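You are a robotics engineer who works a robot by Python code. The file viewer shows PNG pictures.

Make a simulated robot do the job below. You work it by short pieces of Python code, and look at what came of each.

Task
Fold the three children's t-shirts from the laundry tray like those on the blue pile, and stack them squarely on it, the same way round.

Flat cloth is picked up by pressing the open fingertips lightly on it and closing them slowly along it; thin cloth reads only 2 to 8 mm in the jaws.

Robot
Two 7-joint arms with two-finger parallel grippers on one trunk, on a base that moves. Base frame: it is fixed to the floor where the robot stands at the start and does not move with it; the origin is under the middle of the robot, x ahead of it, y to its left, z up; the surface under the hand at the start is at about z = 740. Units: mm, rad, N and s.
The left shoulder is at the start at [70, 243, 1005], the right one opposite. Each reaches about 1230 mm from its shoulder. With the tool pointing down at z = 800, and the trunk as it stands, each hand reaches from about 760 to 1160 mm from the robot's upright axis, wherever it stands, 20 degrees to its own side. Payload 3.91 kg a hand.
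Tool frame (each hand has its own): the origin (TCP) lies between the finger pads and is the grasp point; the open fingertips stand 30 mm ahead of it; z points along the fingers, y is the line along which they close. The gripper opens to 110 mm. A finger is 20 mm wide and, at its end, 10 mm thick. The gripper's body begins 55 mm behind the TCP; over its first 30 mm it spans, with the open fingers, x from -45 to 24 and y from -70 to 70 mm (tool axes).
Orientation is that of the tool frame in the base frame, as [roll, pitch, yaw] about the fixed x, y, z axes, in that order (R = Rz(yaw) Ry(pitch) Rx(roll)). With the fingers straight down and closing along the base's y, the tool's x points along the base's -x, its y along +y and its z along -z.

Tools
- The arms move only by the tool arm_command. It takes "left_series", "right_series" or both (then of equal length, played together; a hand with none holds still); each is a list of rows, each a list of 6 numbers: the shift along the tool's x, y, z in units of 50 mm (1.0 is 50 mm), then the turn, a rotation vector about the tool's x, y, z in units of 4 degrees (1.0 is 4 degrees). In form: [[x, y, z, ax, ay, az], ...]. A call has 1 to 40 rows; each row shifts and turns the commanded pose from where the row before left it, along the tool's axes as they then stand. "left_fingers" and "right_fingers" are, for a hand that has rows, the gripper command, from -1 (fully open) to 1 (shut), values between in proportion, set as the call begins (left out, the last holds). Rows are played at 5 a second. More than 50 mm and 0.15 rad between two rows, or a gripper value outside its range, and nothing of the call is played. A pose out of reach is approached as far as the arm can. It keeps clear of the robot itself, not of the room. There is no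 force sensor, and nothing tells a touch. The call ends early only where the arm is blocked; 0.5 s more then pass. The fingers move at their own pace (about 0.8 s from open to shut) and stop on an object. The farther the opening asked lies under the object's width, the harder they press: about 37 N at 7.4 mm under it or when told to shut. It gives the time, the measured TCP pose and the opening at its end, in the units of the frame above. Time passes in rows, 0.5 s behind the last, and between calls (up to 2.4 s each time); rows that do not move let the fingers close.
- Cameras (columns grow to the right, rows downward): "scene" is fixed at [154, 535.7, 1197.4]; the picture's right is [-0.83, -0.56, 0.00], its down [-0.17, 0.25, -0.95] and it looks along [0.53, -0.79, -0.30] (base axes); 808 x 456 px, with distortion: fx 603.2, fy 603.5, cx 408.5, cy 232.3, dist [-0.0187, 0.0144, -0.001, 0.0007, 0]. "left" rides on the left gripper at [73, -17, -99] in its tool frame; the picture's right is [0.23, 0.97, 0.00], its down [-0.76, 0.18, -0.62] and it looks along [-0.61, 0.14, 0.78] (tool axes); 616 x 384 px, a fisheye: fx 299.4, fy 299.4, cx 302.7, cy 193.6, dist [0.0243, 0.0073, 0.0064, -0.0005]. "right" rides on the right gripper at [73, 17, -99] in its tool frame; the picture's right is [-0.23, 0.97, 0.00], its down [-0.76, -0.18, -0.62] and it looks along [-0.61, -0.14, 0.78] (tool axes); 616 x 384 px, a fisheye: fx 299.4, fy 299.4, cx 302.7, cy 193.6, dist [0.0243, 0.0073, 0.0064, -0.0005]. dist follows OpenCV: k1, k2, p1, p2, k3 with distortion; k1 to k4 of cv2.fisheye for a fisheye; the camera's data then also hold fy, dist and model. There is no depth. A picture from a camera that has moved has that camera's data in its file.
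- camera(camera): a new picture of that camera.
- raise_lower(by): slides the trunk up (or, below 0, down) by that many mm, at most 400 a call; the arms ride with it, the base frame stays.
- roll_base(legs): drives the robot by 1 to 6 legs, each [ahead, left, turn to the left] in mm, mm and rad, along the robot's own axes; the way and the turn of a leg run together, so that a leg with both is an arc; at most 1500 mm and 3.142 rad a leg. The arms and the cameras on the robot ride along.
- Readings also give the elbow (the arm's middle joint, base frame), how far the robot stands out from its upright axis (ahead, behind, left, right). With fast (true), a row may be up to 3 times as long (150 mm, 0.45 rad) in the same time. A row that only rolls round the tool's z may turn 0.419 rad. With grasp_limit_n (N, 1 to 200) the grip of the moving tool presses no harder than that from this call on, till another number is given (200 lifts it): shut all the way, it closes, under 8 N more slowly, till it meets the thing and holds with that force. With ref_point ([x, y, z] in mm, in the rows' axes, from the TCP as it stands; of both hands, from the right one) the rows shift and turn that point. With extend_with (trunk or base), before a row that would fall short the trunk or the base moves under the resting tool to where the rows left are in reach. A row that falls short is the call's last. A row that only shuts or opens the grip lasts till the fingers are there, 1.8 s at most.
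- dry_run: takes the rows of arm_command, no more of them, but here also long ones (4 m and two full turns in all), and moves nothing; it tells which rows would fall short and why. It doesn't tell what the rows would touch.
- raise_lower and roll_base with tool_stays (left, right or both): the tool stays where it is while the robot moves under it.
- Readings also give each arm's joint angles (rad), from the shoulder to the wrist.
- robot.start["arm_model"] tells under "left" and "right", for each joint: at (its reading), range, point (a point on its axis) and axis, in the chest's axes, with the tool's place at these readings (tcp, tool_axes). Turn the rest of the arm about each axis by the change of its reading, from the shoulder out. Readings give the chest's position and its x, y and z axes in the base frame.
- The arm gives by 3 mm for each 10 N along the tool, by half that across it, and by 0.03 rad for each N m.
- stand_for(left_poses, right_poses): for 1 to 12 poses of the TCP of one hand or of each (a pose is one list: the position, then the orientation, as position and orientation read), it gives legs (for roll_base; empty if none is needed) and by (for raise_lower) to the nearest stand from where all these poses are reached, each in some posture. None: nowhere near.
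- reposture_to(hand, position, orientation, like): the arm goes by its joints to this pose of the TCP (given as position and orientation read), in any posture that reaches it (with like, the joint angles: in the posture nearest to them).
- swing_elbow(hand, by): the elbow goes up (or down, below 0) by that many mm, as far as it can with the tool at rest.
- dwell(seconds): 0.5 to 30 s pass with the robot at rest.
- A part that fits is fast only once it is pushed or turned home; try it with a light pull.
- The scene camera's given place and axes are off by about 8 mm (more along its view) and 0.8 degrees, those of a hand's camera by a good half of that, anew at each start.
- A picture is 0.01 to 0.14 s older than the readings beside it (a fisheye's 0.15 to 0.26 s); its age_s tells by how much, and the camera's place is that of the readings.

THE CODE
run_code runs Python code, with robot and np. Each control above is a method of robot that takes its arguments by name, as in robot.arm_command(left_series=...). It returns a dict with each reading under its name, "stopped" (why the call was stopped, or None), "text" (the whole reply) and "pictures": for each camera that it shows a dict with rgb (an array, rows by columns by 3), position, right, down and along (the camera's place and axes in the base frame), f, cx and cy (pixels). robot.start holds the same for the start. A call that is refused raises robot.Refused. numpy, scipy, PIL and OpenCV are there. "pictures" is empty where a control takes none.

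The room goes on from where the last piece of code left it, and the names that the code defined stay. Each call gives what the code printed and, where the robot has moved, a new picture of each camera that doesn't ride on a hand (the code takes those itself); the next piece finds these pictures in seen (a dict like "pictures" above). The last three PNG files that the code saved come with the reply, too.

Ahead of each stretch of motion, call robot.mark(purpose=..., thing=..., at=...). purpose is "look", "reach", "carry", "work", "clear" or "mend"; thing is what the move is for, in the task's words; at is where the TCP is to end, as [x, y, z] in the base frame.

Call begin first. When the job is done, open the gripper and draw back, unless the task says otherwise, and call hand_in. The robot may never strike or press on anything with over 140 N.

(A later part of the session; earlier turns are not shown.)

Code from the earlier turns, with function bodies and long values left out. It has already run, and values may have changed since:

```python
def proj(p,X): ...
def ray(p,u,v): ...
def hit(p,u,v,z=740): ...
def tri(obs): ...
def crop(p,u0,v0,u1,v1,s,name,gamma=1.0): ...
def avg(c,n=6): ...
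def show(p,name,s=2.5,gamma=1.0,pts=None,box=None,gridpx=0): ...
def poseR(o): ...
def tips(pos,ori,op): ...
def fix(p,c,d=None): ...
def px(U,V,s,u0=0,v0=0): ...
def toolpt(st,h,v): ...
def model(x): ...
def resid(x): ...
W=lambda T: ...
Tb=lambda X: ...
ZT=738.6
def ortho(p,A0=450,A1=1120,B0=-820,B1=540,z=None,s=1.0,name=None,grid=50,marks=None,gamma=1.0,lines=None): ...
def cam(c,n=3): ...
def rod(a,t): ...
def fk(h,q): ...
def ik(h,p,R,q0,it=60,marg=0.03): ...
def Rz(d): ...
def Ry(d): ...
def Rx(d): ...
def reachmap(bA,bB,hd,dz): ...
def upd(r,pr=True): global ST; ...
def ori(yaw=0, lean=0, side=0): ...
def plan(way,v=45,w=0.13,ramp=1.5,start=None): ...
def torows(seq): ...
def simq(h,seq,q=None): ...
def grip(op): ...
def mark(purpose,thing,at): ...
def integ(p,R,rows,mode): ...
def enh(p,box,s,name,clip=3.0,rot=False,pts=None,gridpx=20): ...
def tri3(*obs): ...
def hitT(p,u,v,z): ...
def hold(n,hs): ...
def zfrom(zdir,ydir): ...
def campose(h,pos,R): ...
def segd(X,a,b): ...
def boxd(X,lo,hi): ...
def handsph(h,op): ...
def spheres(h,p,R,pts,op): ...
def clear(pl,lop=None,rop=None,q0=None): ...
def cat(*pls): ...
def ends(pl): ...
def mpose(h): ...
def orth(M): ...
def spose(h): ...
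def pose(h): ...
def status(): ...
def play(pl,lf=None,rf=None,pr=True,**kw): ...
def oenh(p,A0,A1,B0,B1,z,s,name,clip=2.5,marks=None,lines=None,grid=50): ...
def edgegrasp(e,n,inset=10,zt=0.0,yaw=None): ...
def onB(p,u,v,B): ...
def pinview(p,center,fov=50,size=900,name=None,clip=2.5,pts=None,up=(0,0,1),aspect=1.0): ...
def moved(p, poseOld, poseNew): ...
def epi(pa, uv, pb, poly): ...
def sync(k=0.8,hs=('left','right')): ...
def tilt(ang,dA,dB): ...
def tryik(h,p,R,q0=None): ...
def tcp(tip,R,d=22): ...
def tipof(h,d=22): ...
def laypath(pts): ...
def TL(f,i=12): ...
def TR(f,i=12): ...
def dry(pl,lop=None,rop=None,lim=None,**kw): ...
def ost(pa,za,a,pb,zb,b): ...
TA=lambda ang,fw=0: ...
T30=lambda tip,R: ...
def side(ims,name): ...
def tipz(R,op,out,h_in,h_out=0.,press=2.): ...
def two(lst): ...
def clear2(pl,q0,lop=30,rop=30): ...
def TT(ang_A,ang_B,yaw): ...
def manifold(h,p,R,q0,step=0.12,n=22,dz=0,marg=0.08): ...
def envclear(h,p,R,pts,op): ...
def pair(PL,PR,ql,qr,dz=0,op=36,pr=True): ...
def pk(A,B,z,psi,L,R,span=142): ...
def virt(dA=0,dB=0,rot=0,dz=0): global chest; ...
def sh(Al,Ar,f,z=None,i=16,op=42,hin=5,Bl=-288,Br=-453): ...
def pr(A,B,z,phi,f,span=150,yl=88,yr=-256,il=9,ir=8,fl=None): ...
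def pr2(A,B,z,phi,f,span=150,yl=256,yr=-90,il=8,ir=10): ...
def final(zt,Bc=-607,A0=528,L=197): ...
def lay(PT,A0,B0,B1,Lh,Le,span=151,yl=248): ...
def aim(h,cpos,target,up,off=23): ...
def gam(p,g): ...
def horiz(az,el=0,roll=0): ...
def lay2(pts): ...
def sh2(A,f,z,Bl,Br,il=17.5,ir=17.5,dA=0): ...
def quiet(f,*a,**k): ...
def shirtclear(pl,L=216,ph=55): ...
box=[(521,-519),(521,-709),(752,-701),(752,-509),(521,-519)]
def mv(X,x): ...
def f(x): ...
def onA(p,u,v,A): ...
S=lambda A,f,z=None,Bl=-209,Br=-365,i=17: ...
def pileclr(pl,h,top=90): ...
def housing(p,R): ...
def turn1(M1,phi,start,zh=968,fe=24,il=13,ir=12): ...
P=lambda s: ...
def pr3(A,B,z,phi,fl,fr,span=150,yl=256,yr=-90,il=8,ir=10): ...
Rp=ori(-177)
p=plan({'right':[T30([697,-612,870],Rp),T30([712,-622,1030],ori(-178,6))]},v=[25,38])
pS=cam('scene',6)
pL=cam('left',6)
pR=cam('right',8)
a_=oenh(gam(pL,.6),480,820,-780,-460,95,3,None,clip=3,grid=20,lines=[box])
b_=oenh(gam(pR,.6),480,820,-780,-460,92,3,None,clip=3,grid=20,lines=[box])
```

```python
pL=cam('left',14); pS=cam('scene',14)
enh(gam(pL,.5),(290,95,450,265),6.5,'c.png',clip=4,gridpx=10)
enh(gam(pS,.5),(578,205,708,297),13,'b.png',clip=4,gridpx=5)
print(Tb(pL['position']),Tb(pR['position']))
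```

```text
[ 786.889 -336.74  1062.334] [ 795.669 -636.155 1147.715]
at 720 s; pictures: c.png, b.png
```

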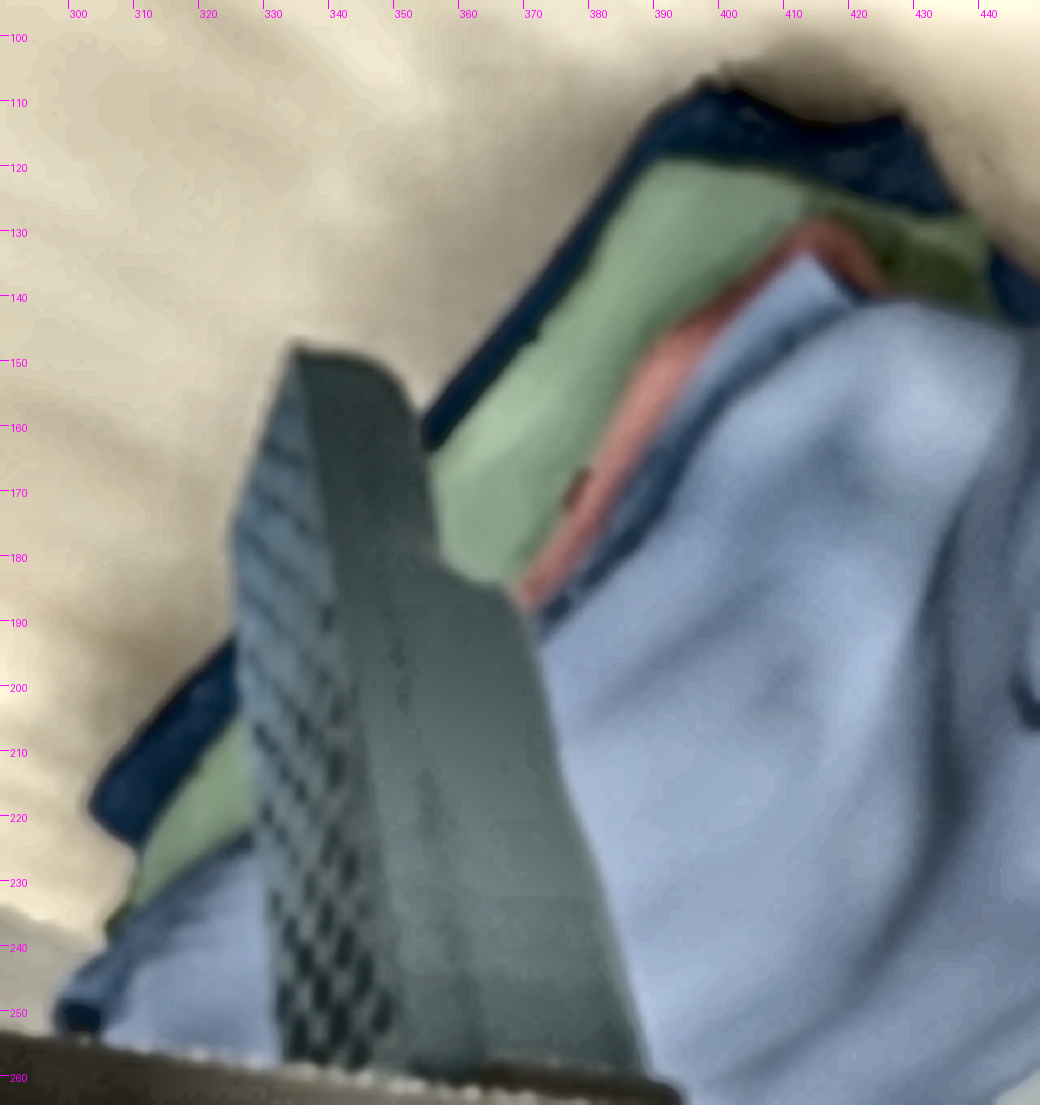

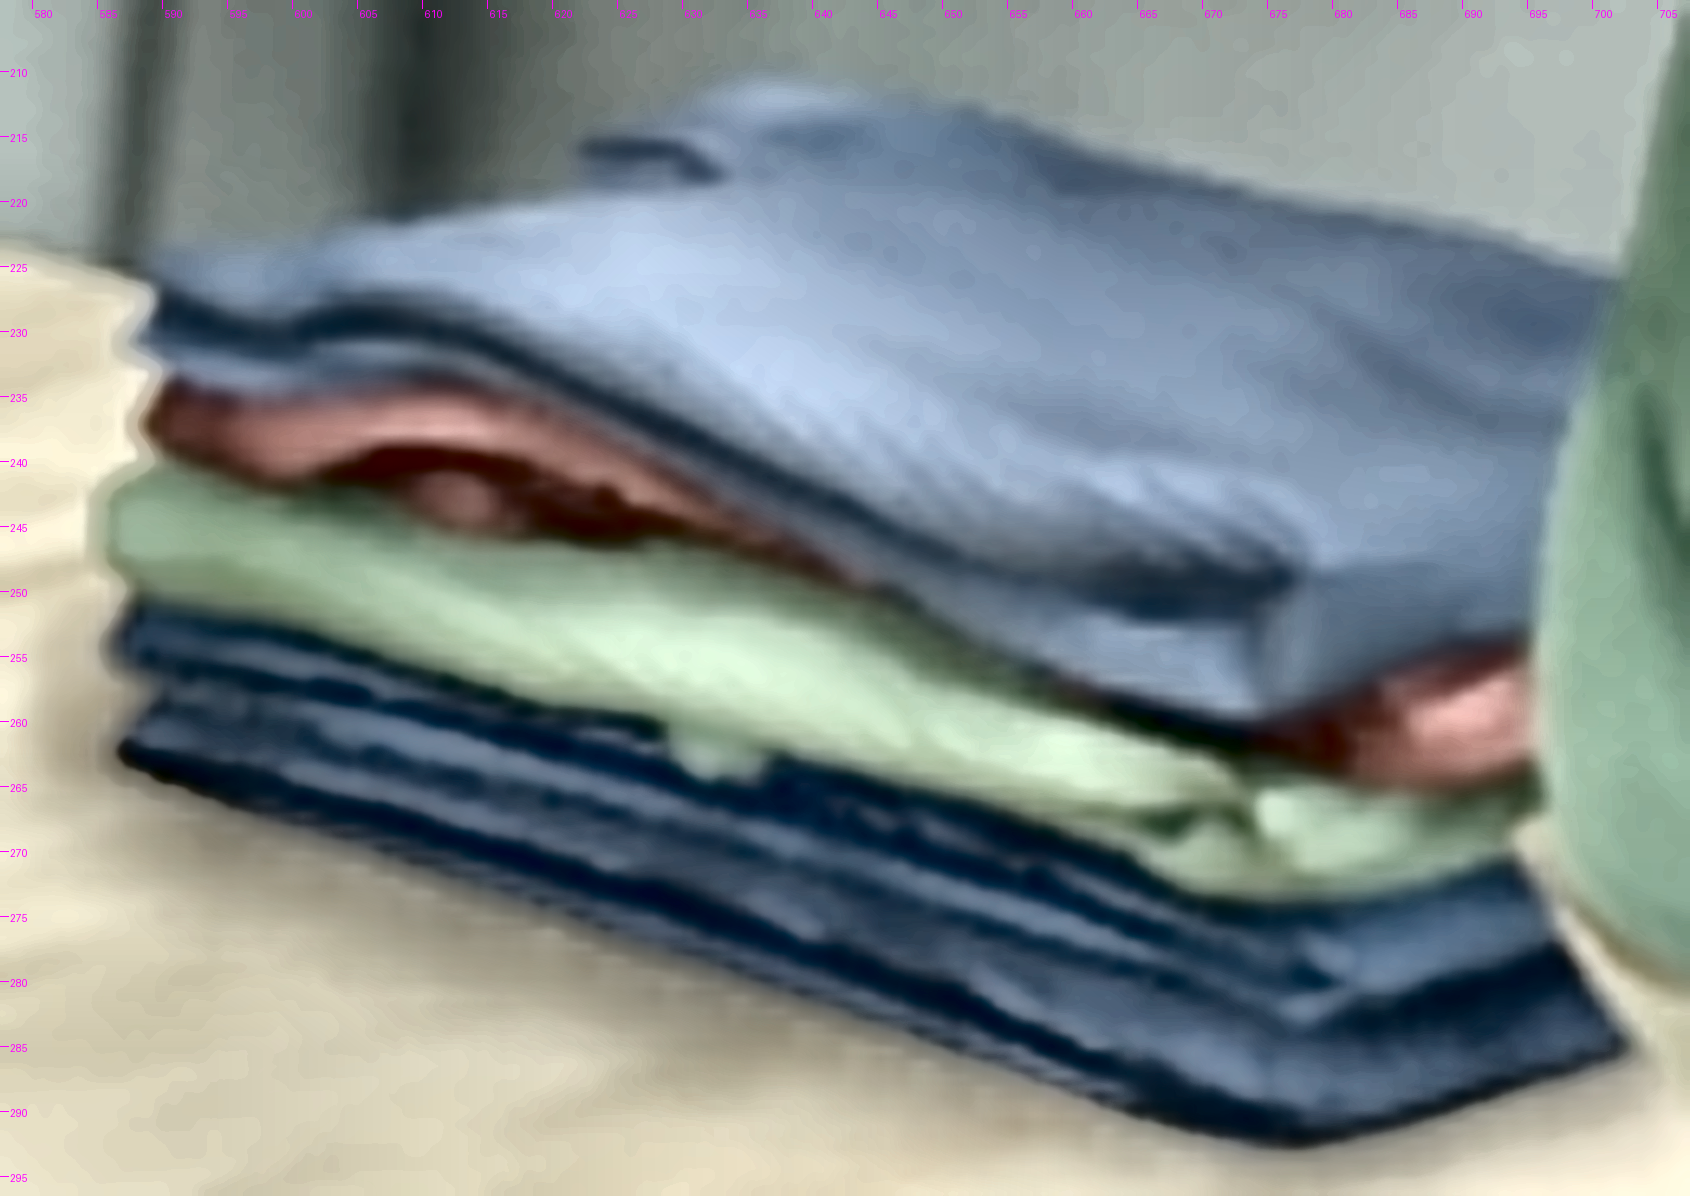

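```python
for n,a,b in [('model FL',(392,111),(586.5,262)),('green FL',(391,120),(586,246)),('red FL',(414,129),(589,237)),('blue FL',(414,134),(587.5,231)),
              ('model NL',(303,218),(677,291)),('green NL',(306,238),(673,270)),('blue NL',(298,250),(674,259))]:
    print(n,tri3((pL,*a),(pS,*b)))
print('blue R collar',tri3((pL,503,186),(pS,622.5,216)),'neck low',tri3((pL,449,203),(pR,297,50)),'blue FR',tri3((pL,507,208),(pS,636,211.5)))
print('blue left edge heights',[onB(pS,u,v,-505).round(0).tolist() for u,v in((620,233),(635,242),(650,250),(660,253),(665,258))])
print('green left top',[onB(pS,u,v,-512).round(0).tolist() for u,v in((620,250),(635,252),(650,256),(665,262))])
print('blue right top',[onB(pS,u,v,-712).round(0).tolist() for u,v in((652,213),(670,219),(690,222.5),(701,226))])
print('right edge (from above)',[[hitT(pR,u,v,ZT+z).round(0)[:2].tolist() for z in(75,90)] for u,v in((394,50),(398,90),(398,120),(393,155))])
print('left edge (from above)',[[hitT(pR,u,v,ZT+z).round(0)[:2].tolist() for z in(75,90)] for u,v in((205,60),(213,100),(226,138),(243,172))])
```

```text
model FL (array([ 731.4, -512.7,  755.6]), array([1.2, 1.2]))
green FL (array([ 728.8, -498. ,  795.1]), array([0.9, 0.9]))
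red FL (array([ 738. , -517.5,  809.3]), array([1.5, 1.5]))
blue FL (array([ 737.4, -509.9,  824.7]), array([0.8, 0.8]))
model NL (array([ 527.5, -522.9,  752.5]), array([1.5, 1.5]))
green NL (array([ 537.1, -518.2,  796.5]), array([1.8, 1.8]))
blue NL (array([ 533.7, -506.9,  821.3]), array([0.2, 0.2]))
blue R collar (array([ 757.5, -665.3,  828.4]), array([2.2, 2.2])) neck low (array([ 699. , -616.2,  827. ]), array([0.5, 0.5])) blue FR (array([ 741.9, -694.3,  838.5]), array([2., 2.]))
blue left edge heights [[654.0, -505.0, 843.0], [618.0, -505.0, 833.0], [584.0, -505.0, 826.0], [563.0, -505.0, 825.0], [551.0, -505.0, 818.0]]
green left top [[654.0, -512.0, 805.0], [620.0, -512.0, 810.0], [586.0, -512.0, 811.0], [554.0, -512.0, 808.0]]
blue right top [[710.0, -712.0, 841.0], [665.0, -712.0, 837.0], [618.0, -712.0, 840.0], [592.0, -712.0, 838.0]]
right edge (from above) [[[678.0, -725.0], [683.0, -721.0]], [[625.0, -728.0], [633.0, -724.0]], [[581.0, -727.0], [591.0, -723.0]], [[523.0, -720.0], [535.0, -716.0]]]
left edge (from above) [[[710.0, -509.0], [714.0, -515.0]], [[657.0, -501.0], [664.0, -507.0]], [[599.0, -497.0], [608.0, -503.0]], [[536.0, -501.0], [548.0, -507.0]]]
at 720 s; pictures: none, as the robot has not moved
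```

```python
sync()
RLq=TL(0,5)@ori(90); RRq=TR(0,5)@ori(-90); zq=ZT+68
pa=plan({'left':[T30([655,-435,900],TT(0,-5,140)),T30([608,-470,855],RLq),T30([606,-478,zq],RLq)],
         'right':[T30([660,-725,950],TT(0,4,-125)),T30([622,-754,870],RRq),T30([620,-751,zq],RRq)]},v=[40,36,22],w=.14)
pb=plan({'left':[T30([606,-512,zq],RLq)],'right':[T30([620,-718,zq],RRq)]},v=9,start=ends(pa))
pc=plan({'left':[T30([606,-486,zq+3],RLq),T30([615,-465,880],RLq)],'right':[T30([620,-744,zq+3],RRq),T30([630,-748,890],RRq)]},v=[14,30],start=ends(pb))
ok=dry(cat(pa,pb,pc),64,64,lim={'arms':12})
if ok:
    mark('work','blue t-shirt, square its sides on the pile',T30([606,-512,zq],RLq)[0])
    play(pa,lf=64,rf=64)
    pS=cam('scene',3); pL=cam('left',4); pR=cam('right',4)
    side([enh(gam(pL,.6),(0,0,616,300),1.6,None,clip=3,gridpx=50),enh(gam(pR,.6),(0,0,616,300),1.6,None,clip=3,gridpx=50)],'c.png')
    a_=oenh(gam(pL,.6),480,780,-620,-420,85,4,None,clip=3,grid=20,lines=[box]); b_=oenh(gam(pR,.6),480,780,-800,-600,85,4,None,clip=3,grid=20,lines=[box])
    side([a_,b_],'a.png')
```

```text
32 rows; ikerr {'left': 0.001, 'right': 0.001} {'l:rail': (97, 1), 'l:pile': (-9, 25), 'r:rwall': (106, 17), 'r:pile': (0, 25), 'arms': (16, 25)}
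  q {'left': [1.35, -0.12, -1.69, 1.71, -1.82, 1.42, 0.19], 'right': [1.11, 1.75, -1.48, 2.05, -1.59, 1.18, -1.19]}
   every row is in reach
t 724.0 stopped None
  left [ 606.4 -478.2  836.8] dev [ 0.4 -2.8  0.3] [ 0.  -0.   0.1] open 63.8 elbow [ 660.   40. 1098.] q [ 1.29 -0.15 -1.76  1.66 -1.88  1.37  0.2 ]
  right [ 619.3 -755.3  838.2] dev [-0.7 -1.7  1.7] [-0.1  0.2  0.1] open 64.6 elbow [ 197. -916. 1272.] q [ 1.07  1.73 -1.58  2.03 -1.65  1.05 -1.18]
at 724 s; pictures: scene, c.png, a.png
```

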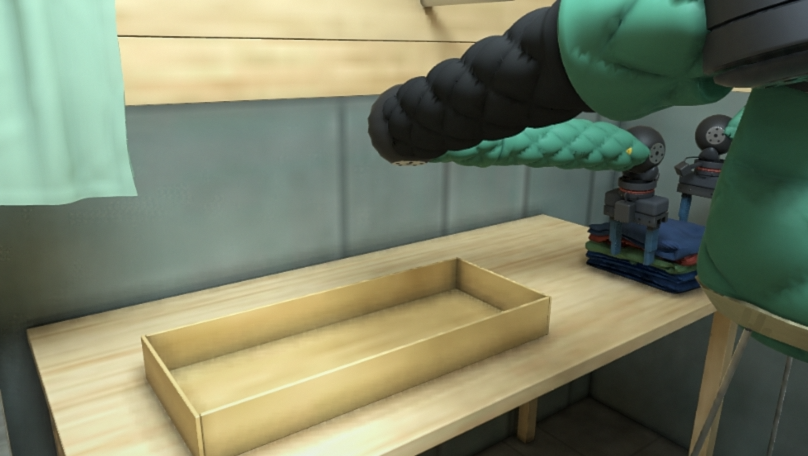

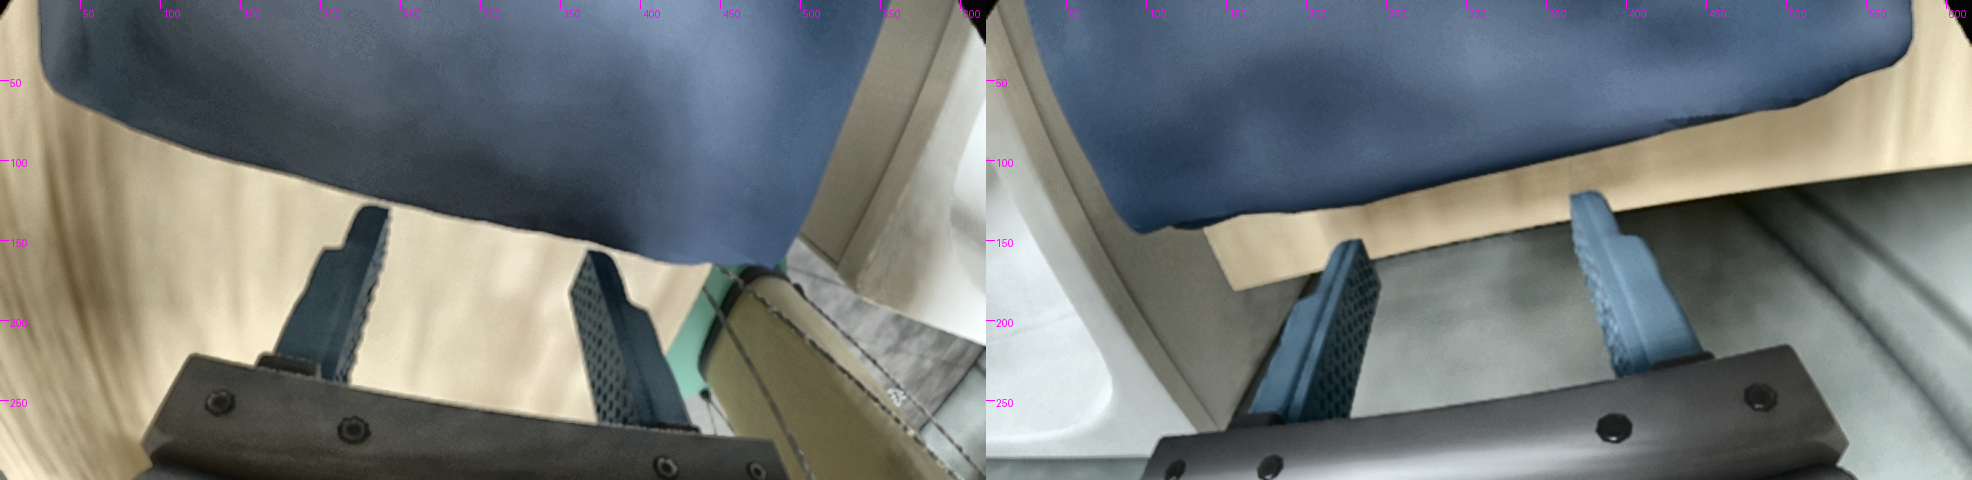

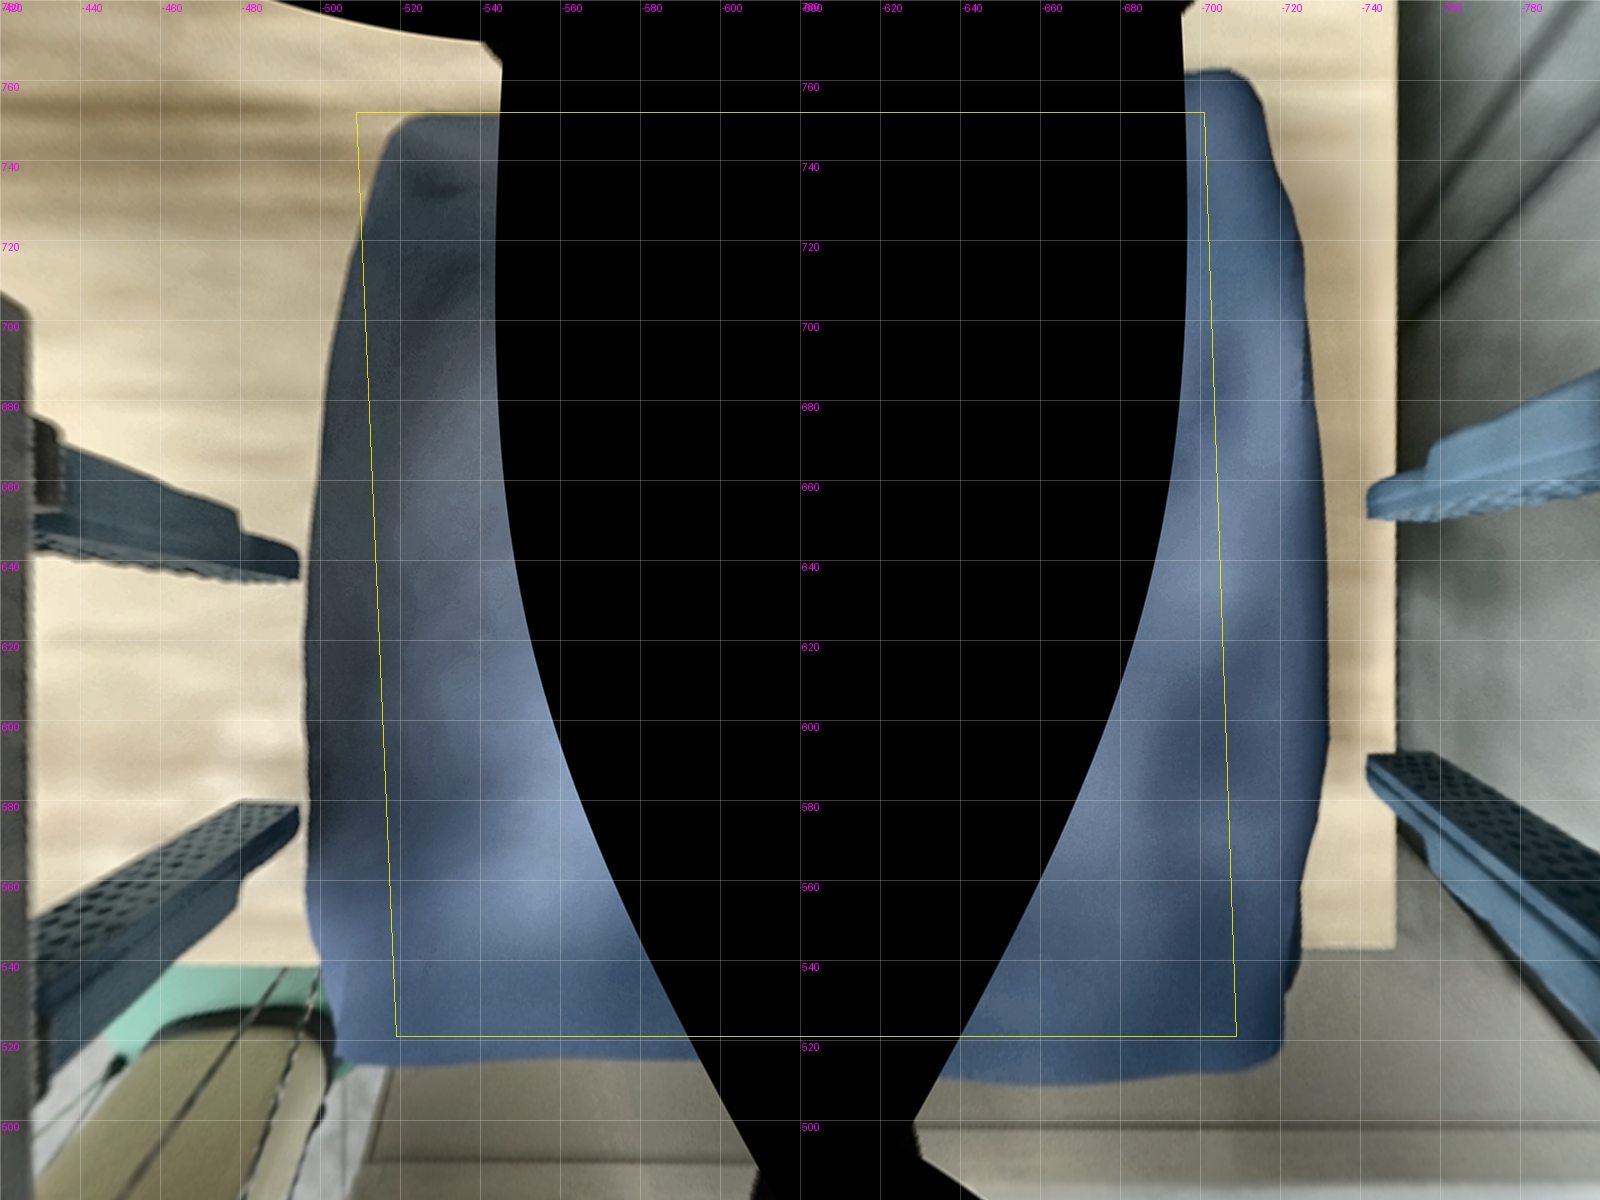

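```python
sync()
pb=plan({'left':[T30([606,-513,zq],RLq)],'right':[T30([620,-717,zq],RRq)]},v=8)
assert dry(pb,64,64,lim={'arms':10})
play(pb)
p1=cam('left',3); p2=cam('right',3)
pc=plan({'left':[T30([606,-488,zq+2],RLq),T30([618,-455,900],TT(0,-6,95))],'right':[T30([620,-742,zq+2],RRq),T30([630,-760,905],TT(0,7,-92))]},v=[14,30])
assert dry(pc,64,64,lim={'arms':10})
mark('clear','stack of folded t-shirts',T30([618,-455,900],RLq)[0])
play(pc)
pS=cam('scene',6); pL=cam('left',6); pR=cam('right',6)
side([enh(gam(p1,.6),(0,0,616,300),1.6,None,clip=3,gridpx=50),enh(gam(p2,.6),(0,0,616,300),1.6,None,clip=3,gridpx=50)],'c.png')
a_=oenh(gam(pL,.6),480,800,-660,-440,95,3.6,None,clip=3,grid=20,lines=[box]); b_=oenh(gam(pR,.6),480,800,-780,-560,95,3.6,None,clip=3,grid=20,lines=[box])
side([a_,b_],'a.png')
enh(gam(pS,.6),(570,180,720,300),9,'b.png',clip=3,gridpx=10)
```

```text
7 rows; ikerr {'left': 0.0, 'right': 0.0} {'l:pile': (-10, 7), 'r:rwall': (106, 1), 'r:pile': (0, 7), 'arms': (14, 7)}
  q {'left': [1.28, -0.21, -1.75, 1.58, -1.87, 1.37, 0.17], 'right': [1.07, 1.69, -1.58, 2.06, -1.69, 1.06, -1.09]}
   every row is in reach
t 725.7 stopped None
  left [ 606.7 -509.1  837.7] dev [0.7 1.3 1.2] [0.1 0.1 0.1] open 63.8 elbow [ 653.    8. 1097.] q [ 1.29 -0.21 -1.75  1.6  -1.88  1.37  0.19]
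  right [ 618.5 -721.1  838.6] dev [-1.5 -1.5  2.1] [-0.1  0.1 -0.2] open 64.6 elbow [ 210. -916. 1269.] q [ 1.06  1.7  -1.56  2.08 -1.7   1.06 -1.09]
7 rows; ikerr {'left': 0.001, 'right': 0.001} {'l:rail': (107, 7), 'l:pile': (-5, 1), 'r:rwall': (105, 5), 'r:pile': (5, 1), 'arms': (26, 1)}
  q {'left': [1.37, -0.09, -1.65, 1.75, -1.8, 1.44, 0.27], 'right': [1.14, 1.78, -1.46, 2.03, -1.52, 1.21, -1.21]}
   every row is in reach
t 727.6 stopped None
  left [ 617.1 -449.4  931.5] dev [-0.9  2.5  1.7] [0.  0.  0.1] open 63.8 elbow [ 673.   72. 1145.] q [ 1.38 -0.09 -1.65  1.77 -1.8   1.44  0.29]
  right [ 630.  -760.4  933. ] dev [ 0.   3.2 -1.8] [-0.2  0.   0.3] open 64.6 elbow [ 167. -917. 1289.] q [ 1.11  1.79 -1.43  2.06 -1.52  1.21 -1.2 ]
at 728 s; pictures: scene, c.png, a.png, b.png
```

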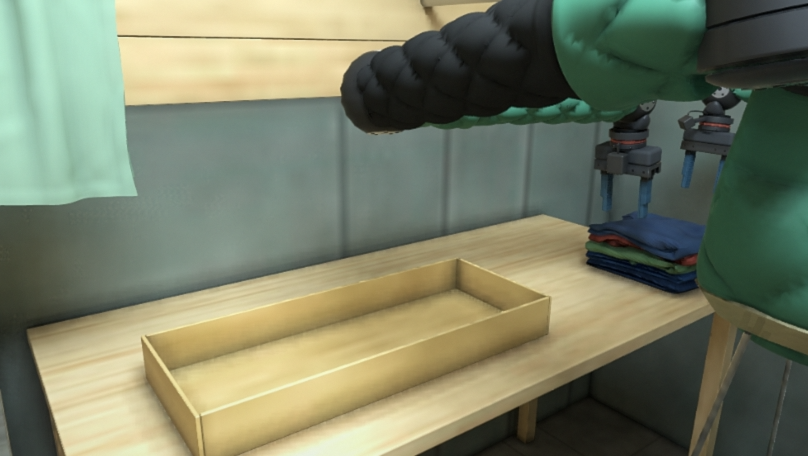

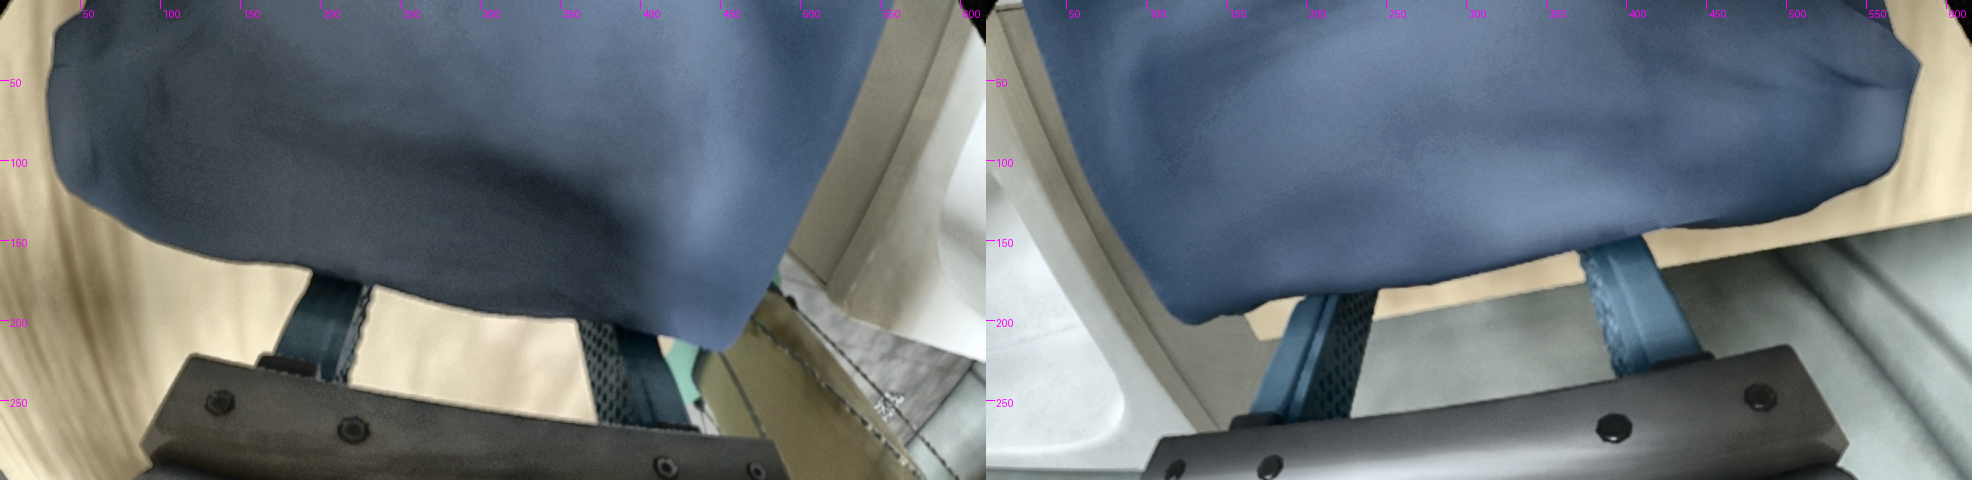

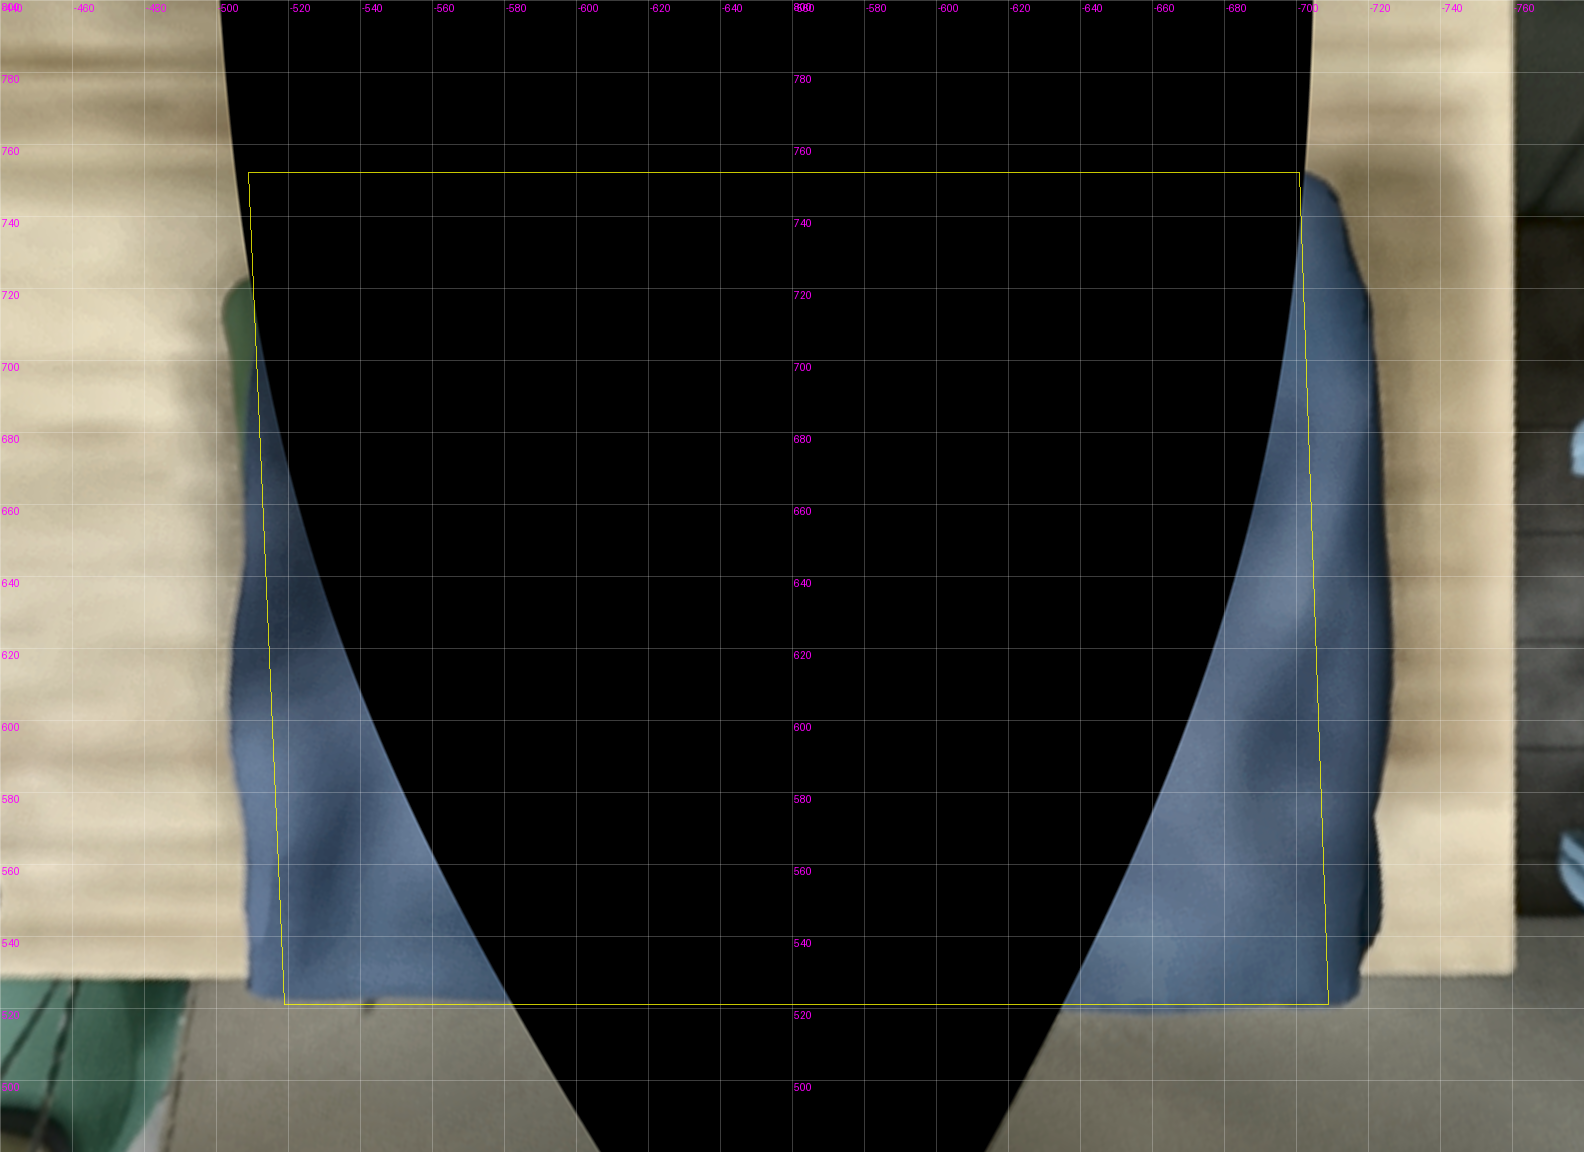

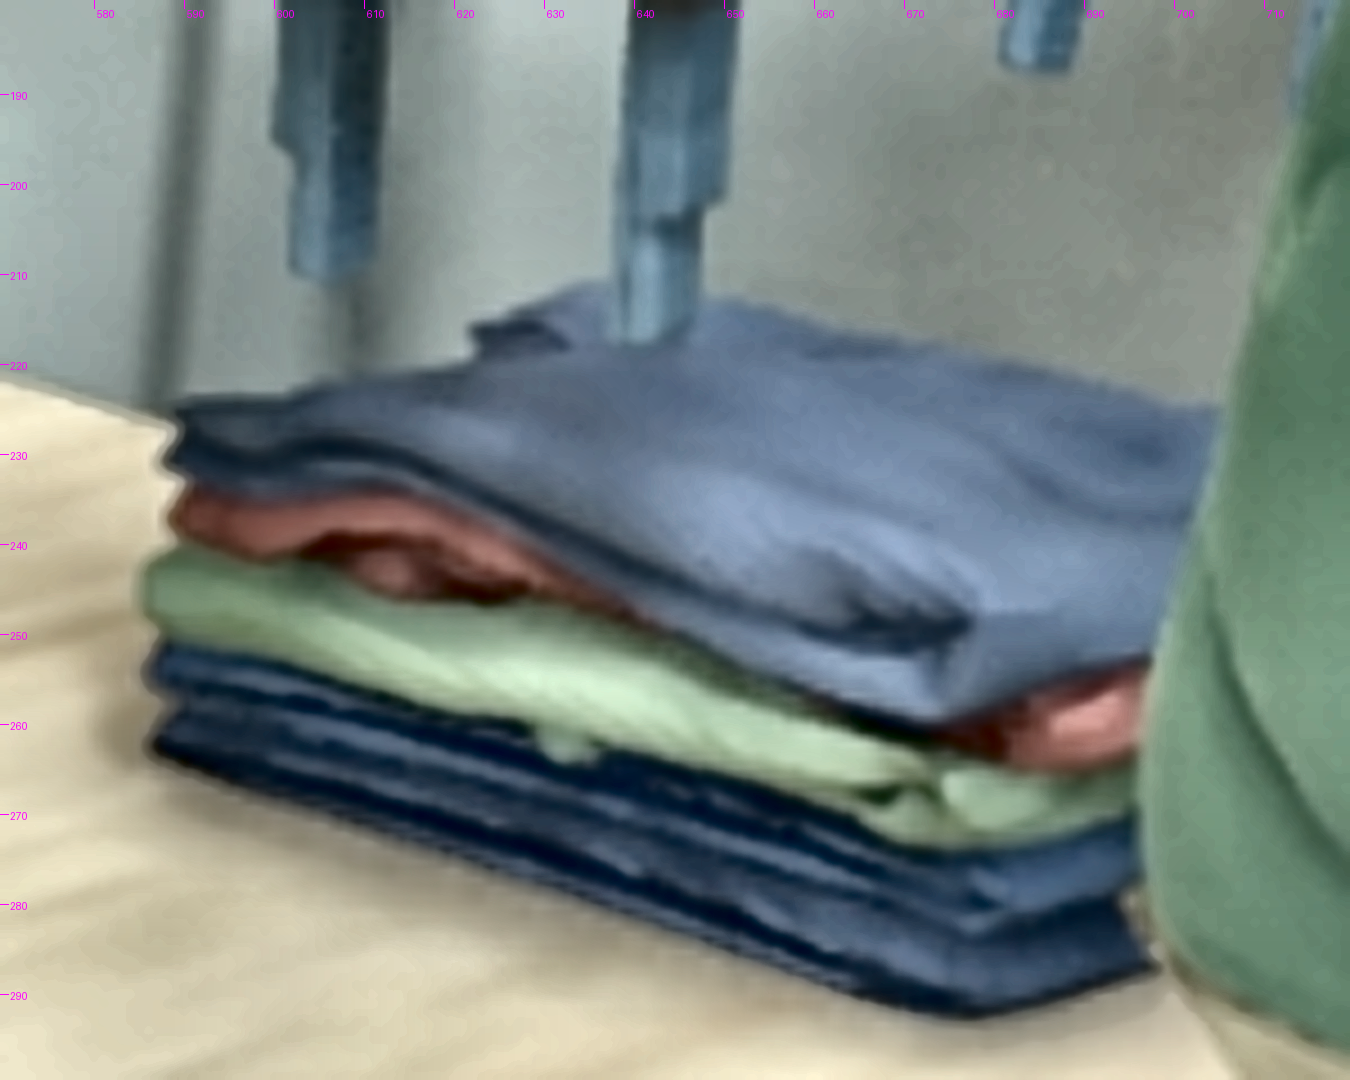

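```python
sync()
print(status())
```

```text
t 727.6 stopped None
  left [ 617.1 -449.4  931.5] dev [-0.1  0.5  0.9] [-0.   0.   0.1] open 63.8 elbow [ 673.   72. 1145.] q [ 1.38 -0.09 -1.65  1.77 -1.8   1.44  0.29]
  right [ 630.  -760.4  933. ] dev [ 0.4  1.1 -0.3] [-0.2 -0.   0.2] open 64.6 elbow [ 167. -917. 1289.] q [ 1.11  1.79 -1.43  2.06 -1.52  1.21 -1.2 ]
None
at 728 s; pictures: none, as the robot has not moved
```

```python
ps={c:cam(c) for c in ('scene','left','right')}
from PIL import Image
def im(p,s=1.0):
    I=Image.fromarray(np.clip(p['rgb'],0,255).astype(np.uint8))
    return I.resize((int(I.width*s),int(I.height*s)),Image.LANCZOS)
im(ps['scene'],2.2).save('f_scene.png')
im(ps['left'],2.4).save('f_left.png')
im(ps['right'],2.4).save('f_right.png')
```

```text
at 728 s; pictures: f_scene.png, f_left.png, f_right.png
```

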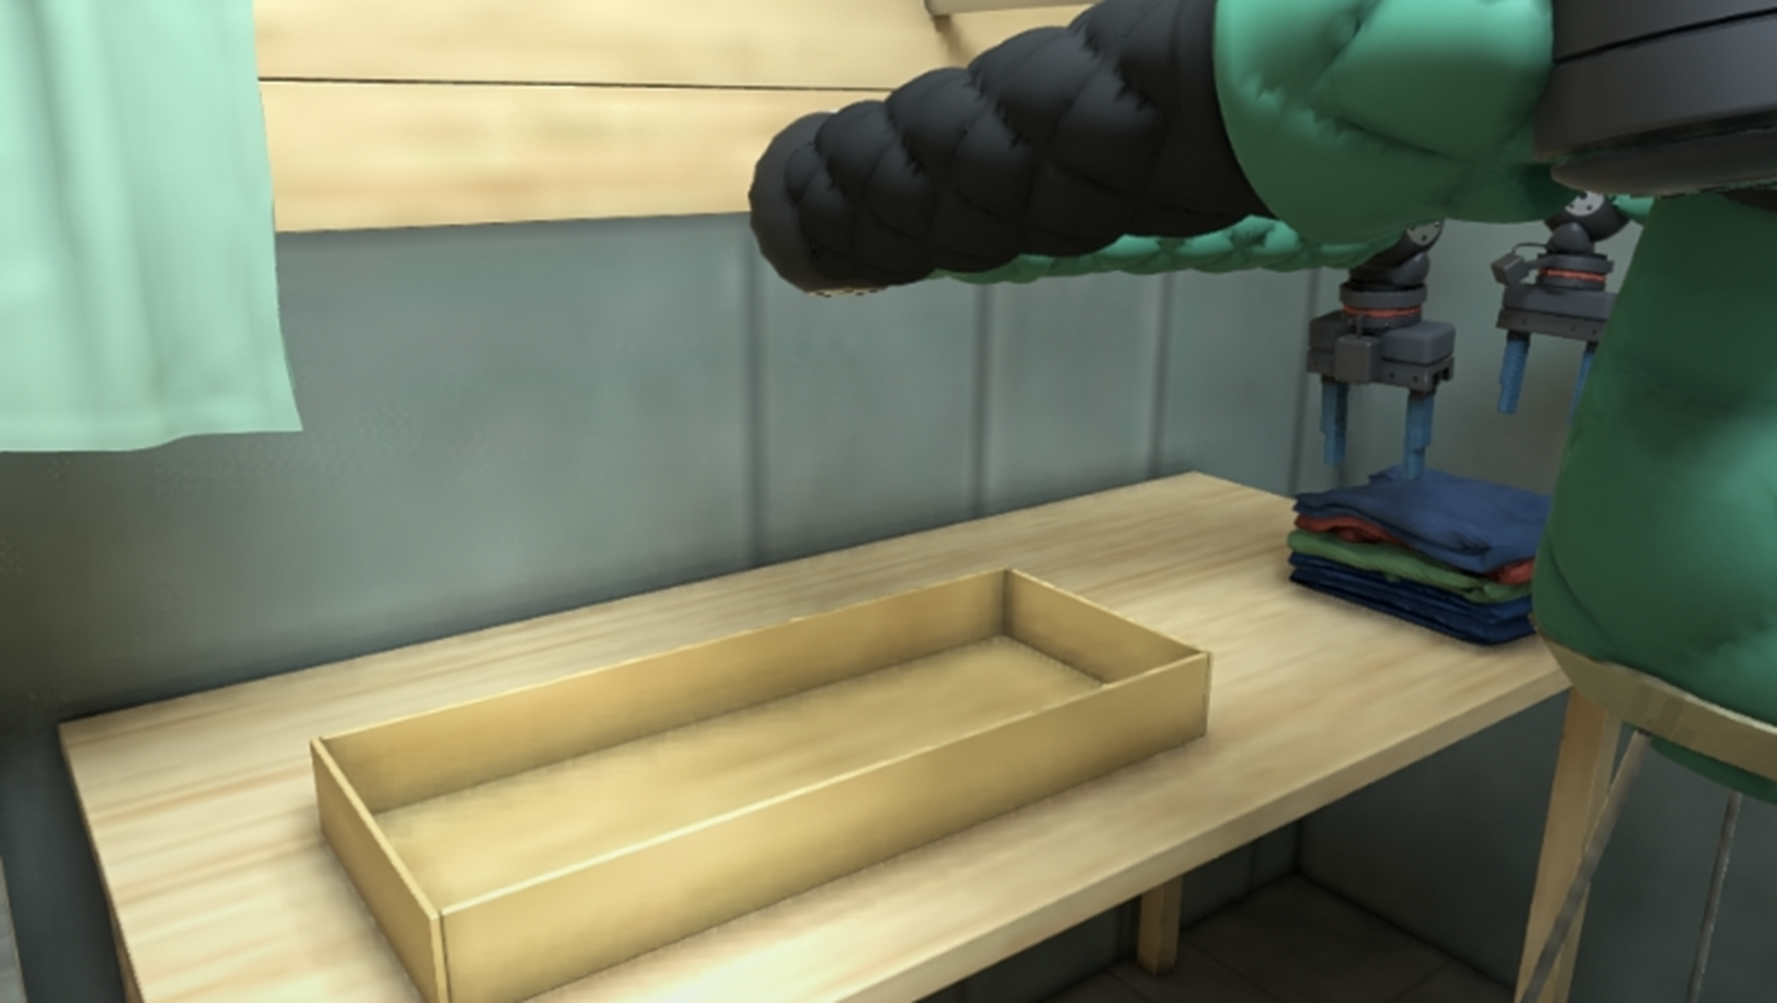

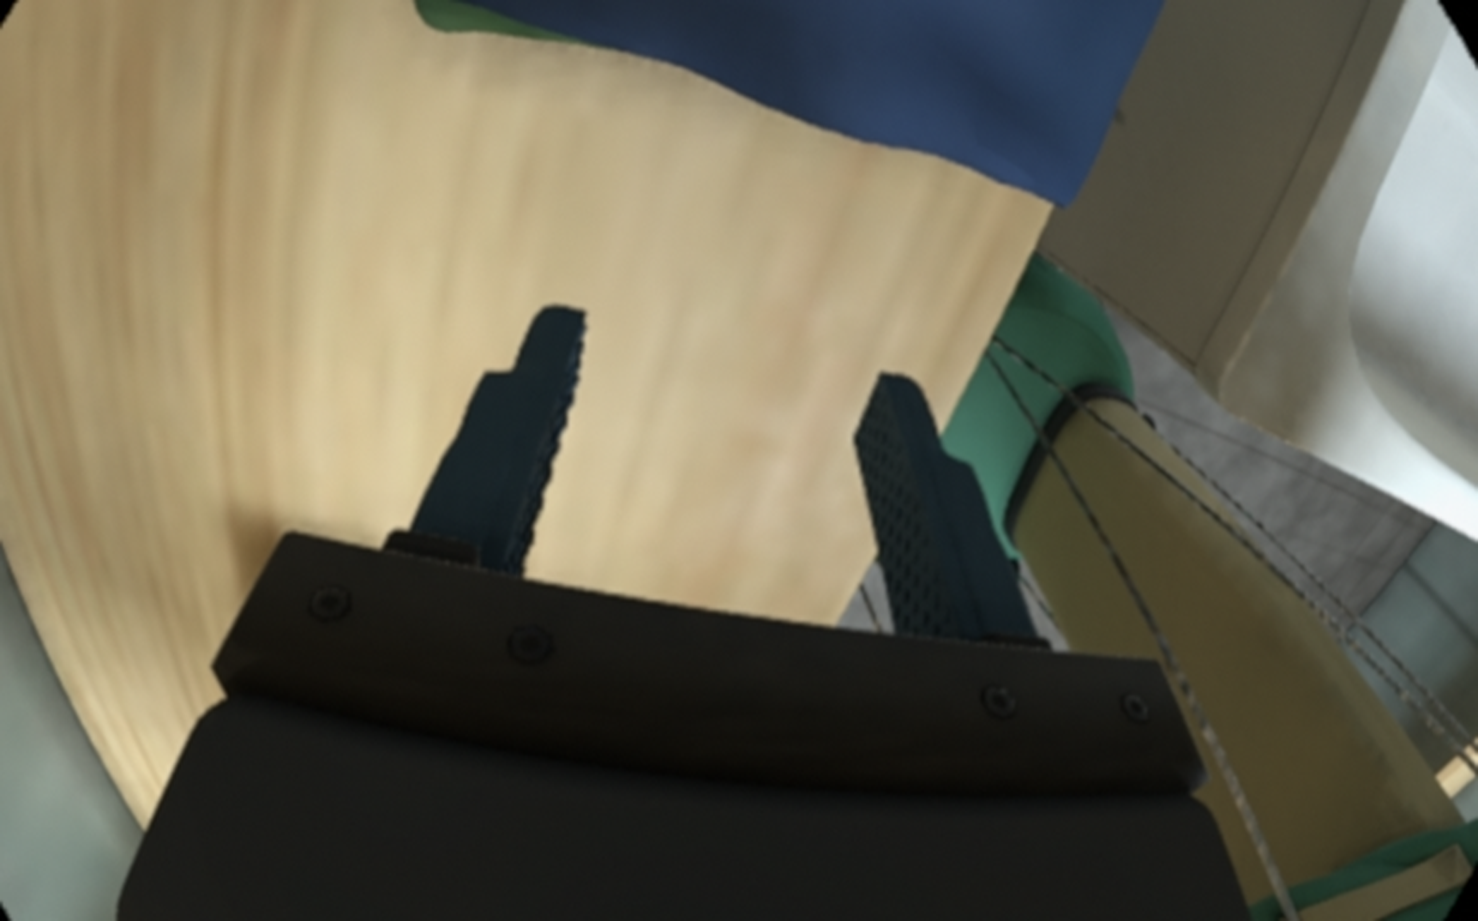

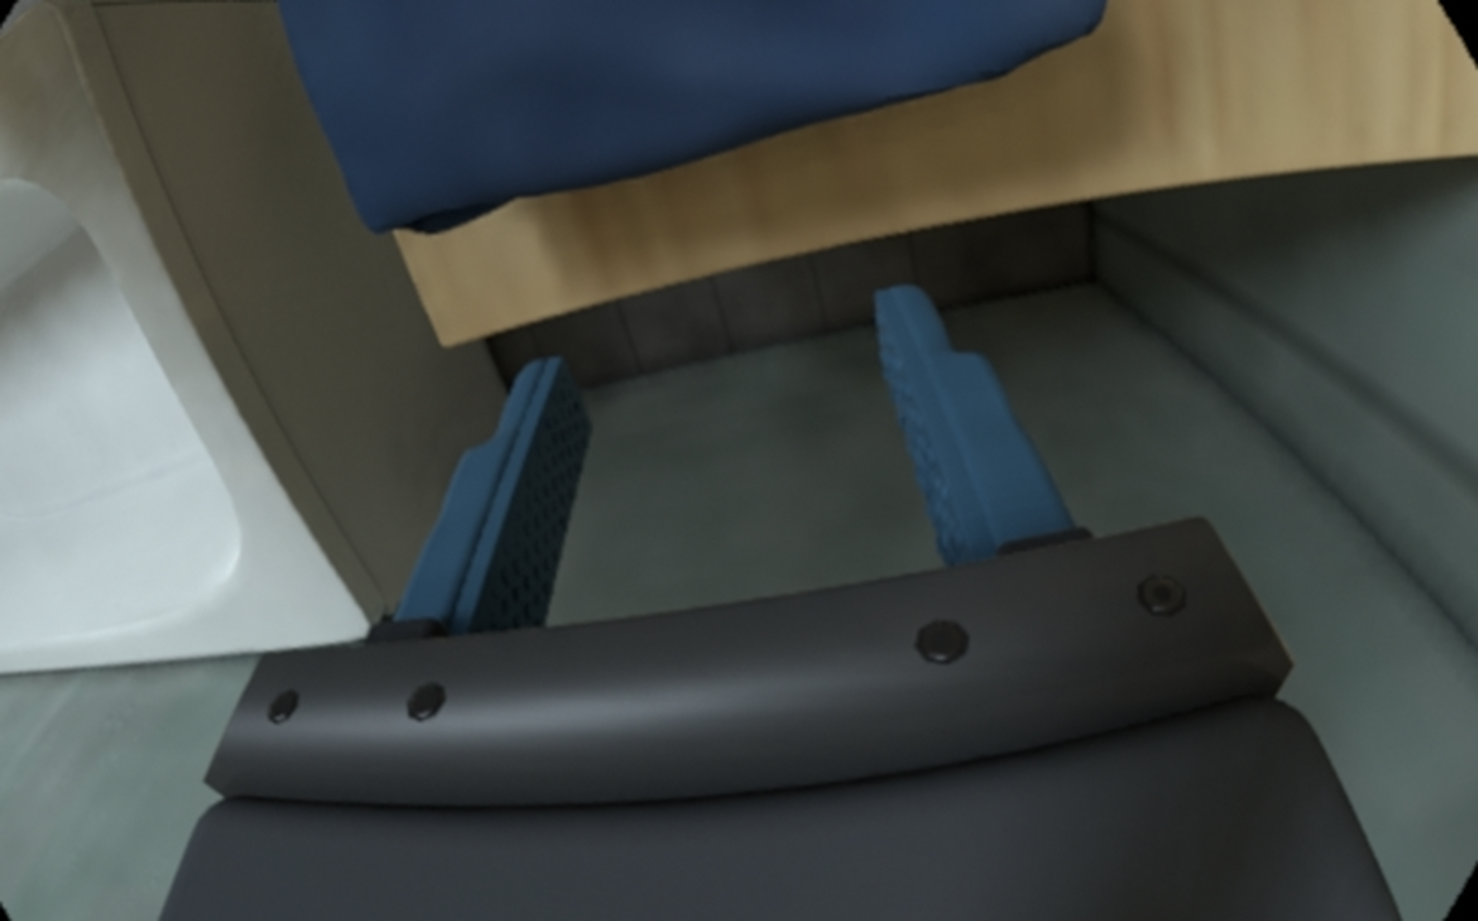

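```python
sync()
way={'left':[T30((600,-350,962),TT(0,-8,95))],'right':[T30((610,-810,985),TT(0,8,-92))]}
pl=plan(way,v=40)
print(len(pl['left']),dry(pl,110,110))
print(clear(pl,110,110)[1])
```

```text
5 rows; ikerr {'left': 0.001, 'right': 0.001} {'l:rail': (85, 5), 'r:rwall': (105, 1)}
  q {'left': [1.43, 0.11, -1.58, 2.0, -1.74, 1.46, 0.31], 'right': [1.17, 1.87, -1.35, 2.0, -1.4, 1.34, -1.33]}
   every row is in reach
6 True
5 rows; ikerr {'left': 0.001, 'right': 0.001} {'l:rail': (85, 5), 'r:rwall': (105, 1)}
  q {'left': [1.43, 0.11, -1.58, 2.0, -1.74, 1.46, 0.31], 'right': [1.17, 1.87, -1.35, 2.0, -1.4, 1.34, -1.33]}
{'l:rail': (np.float64(85.36324789534032), 5), 'l:towel': (np.float64(140.45991747348117), 5), 'l:back': (np.float64(330.0666079977086), 2), 'l:rwall': (np.float64(584.7004072089308), 1), 'l:tray': (np.float64(205.80147470780256), 5), 'l:pile': (np.float64(74.24283229845854), 1), 'l:tipZ': (np.float64(168.73291852107957), 1), 'l:bodyZ': (np.float64(249.18625785320432), 1), 'r:rail': (np.float64(417.46343849975295), 1), 'r:towel': (np.float64(974.2015806678896), 1), 'r:back': (np.float64(396.9230553572173), 1), 'r:rwall': (np.float64(105.51289196602102), 1), 'r:tray': (np.float64(536.7566111422076), 1), 'r:pile': (np.float64(69.70628826580972), 1), 'r:tipZ': (np.float64(173.86768560149585), 1), 'r:bodyZ': (np.float64(253.73723175726832), 1), 'arms': (np.float64(144.45009979995933), 1)}
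at 728 s; pictures: scene
```

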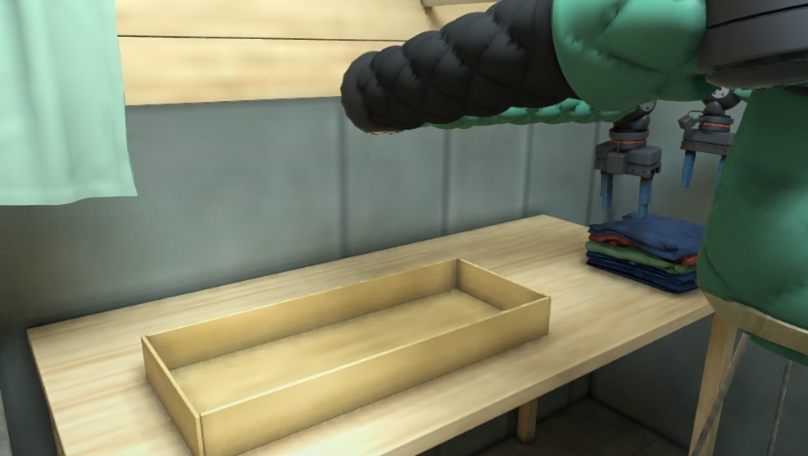

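```python
mark('clear','stack of folded t-shirts',way['left'][0][0])
play(pl,lf=110,rf=110)
ps={c:cam(c) for c in ('scene','left','right')}
I=Image.fromarray(np.clip(ps['scene']['rgb'],0,255).astype(np.uint8)).crop((540,150,740,320)).resize((1400,1190),Image.LANCZOS); I.save('f_scene.png')
im(ps['left'],2.0).save('f_left.png')
im(ps['right'],2.0).save('f_right.png')
```

```text
t 729.1 stopped None
  left [ 599.  -344.8  991.8] dev [-1.   1.   0.1] [ 0.1 -0.4 -0.1] open 109.7 elbow [ 673.  179. 1177.] q [ 1.42  0.11 -1.59  2.02 -1.76  1.46  0.33]
  right [ 609.5 -817.8 1016.1] dev [-0.5 -3.6  1.4] [ 0.1 -0.1 -0.4] open 110.0 elbow [ 115. -911. 1314.] q [ 1.17  1.89 -1.36  2.01 -1.4   1.32 -1.34]
at 729 s; pictures: scene, f_scene.png, f_left.png, f_right.png
```

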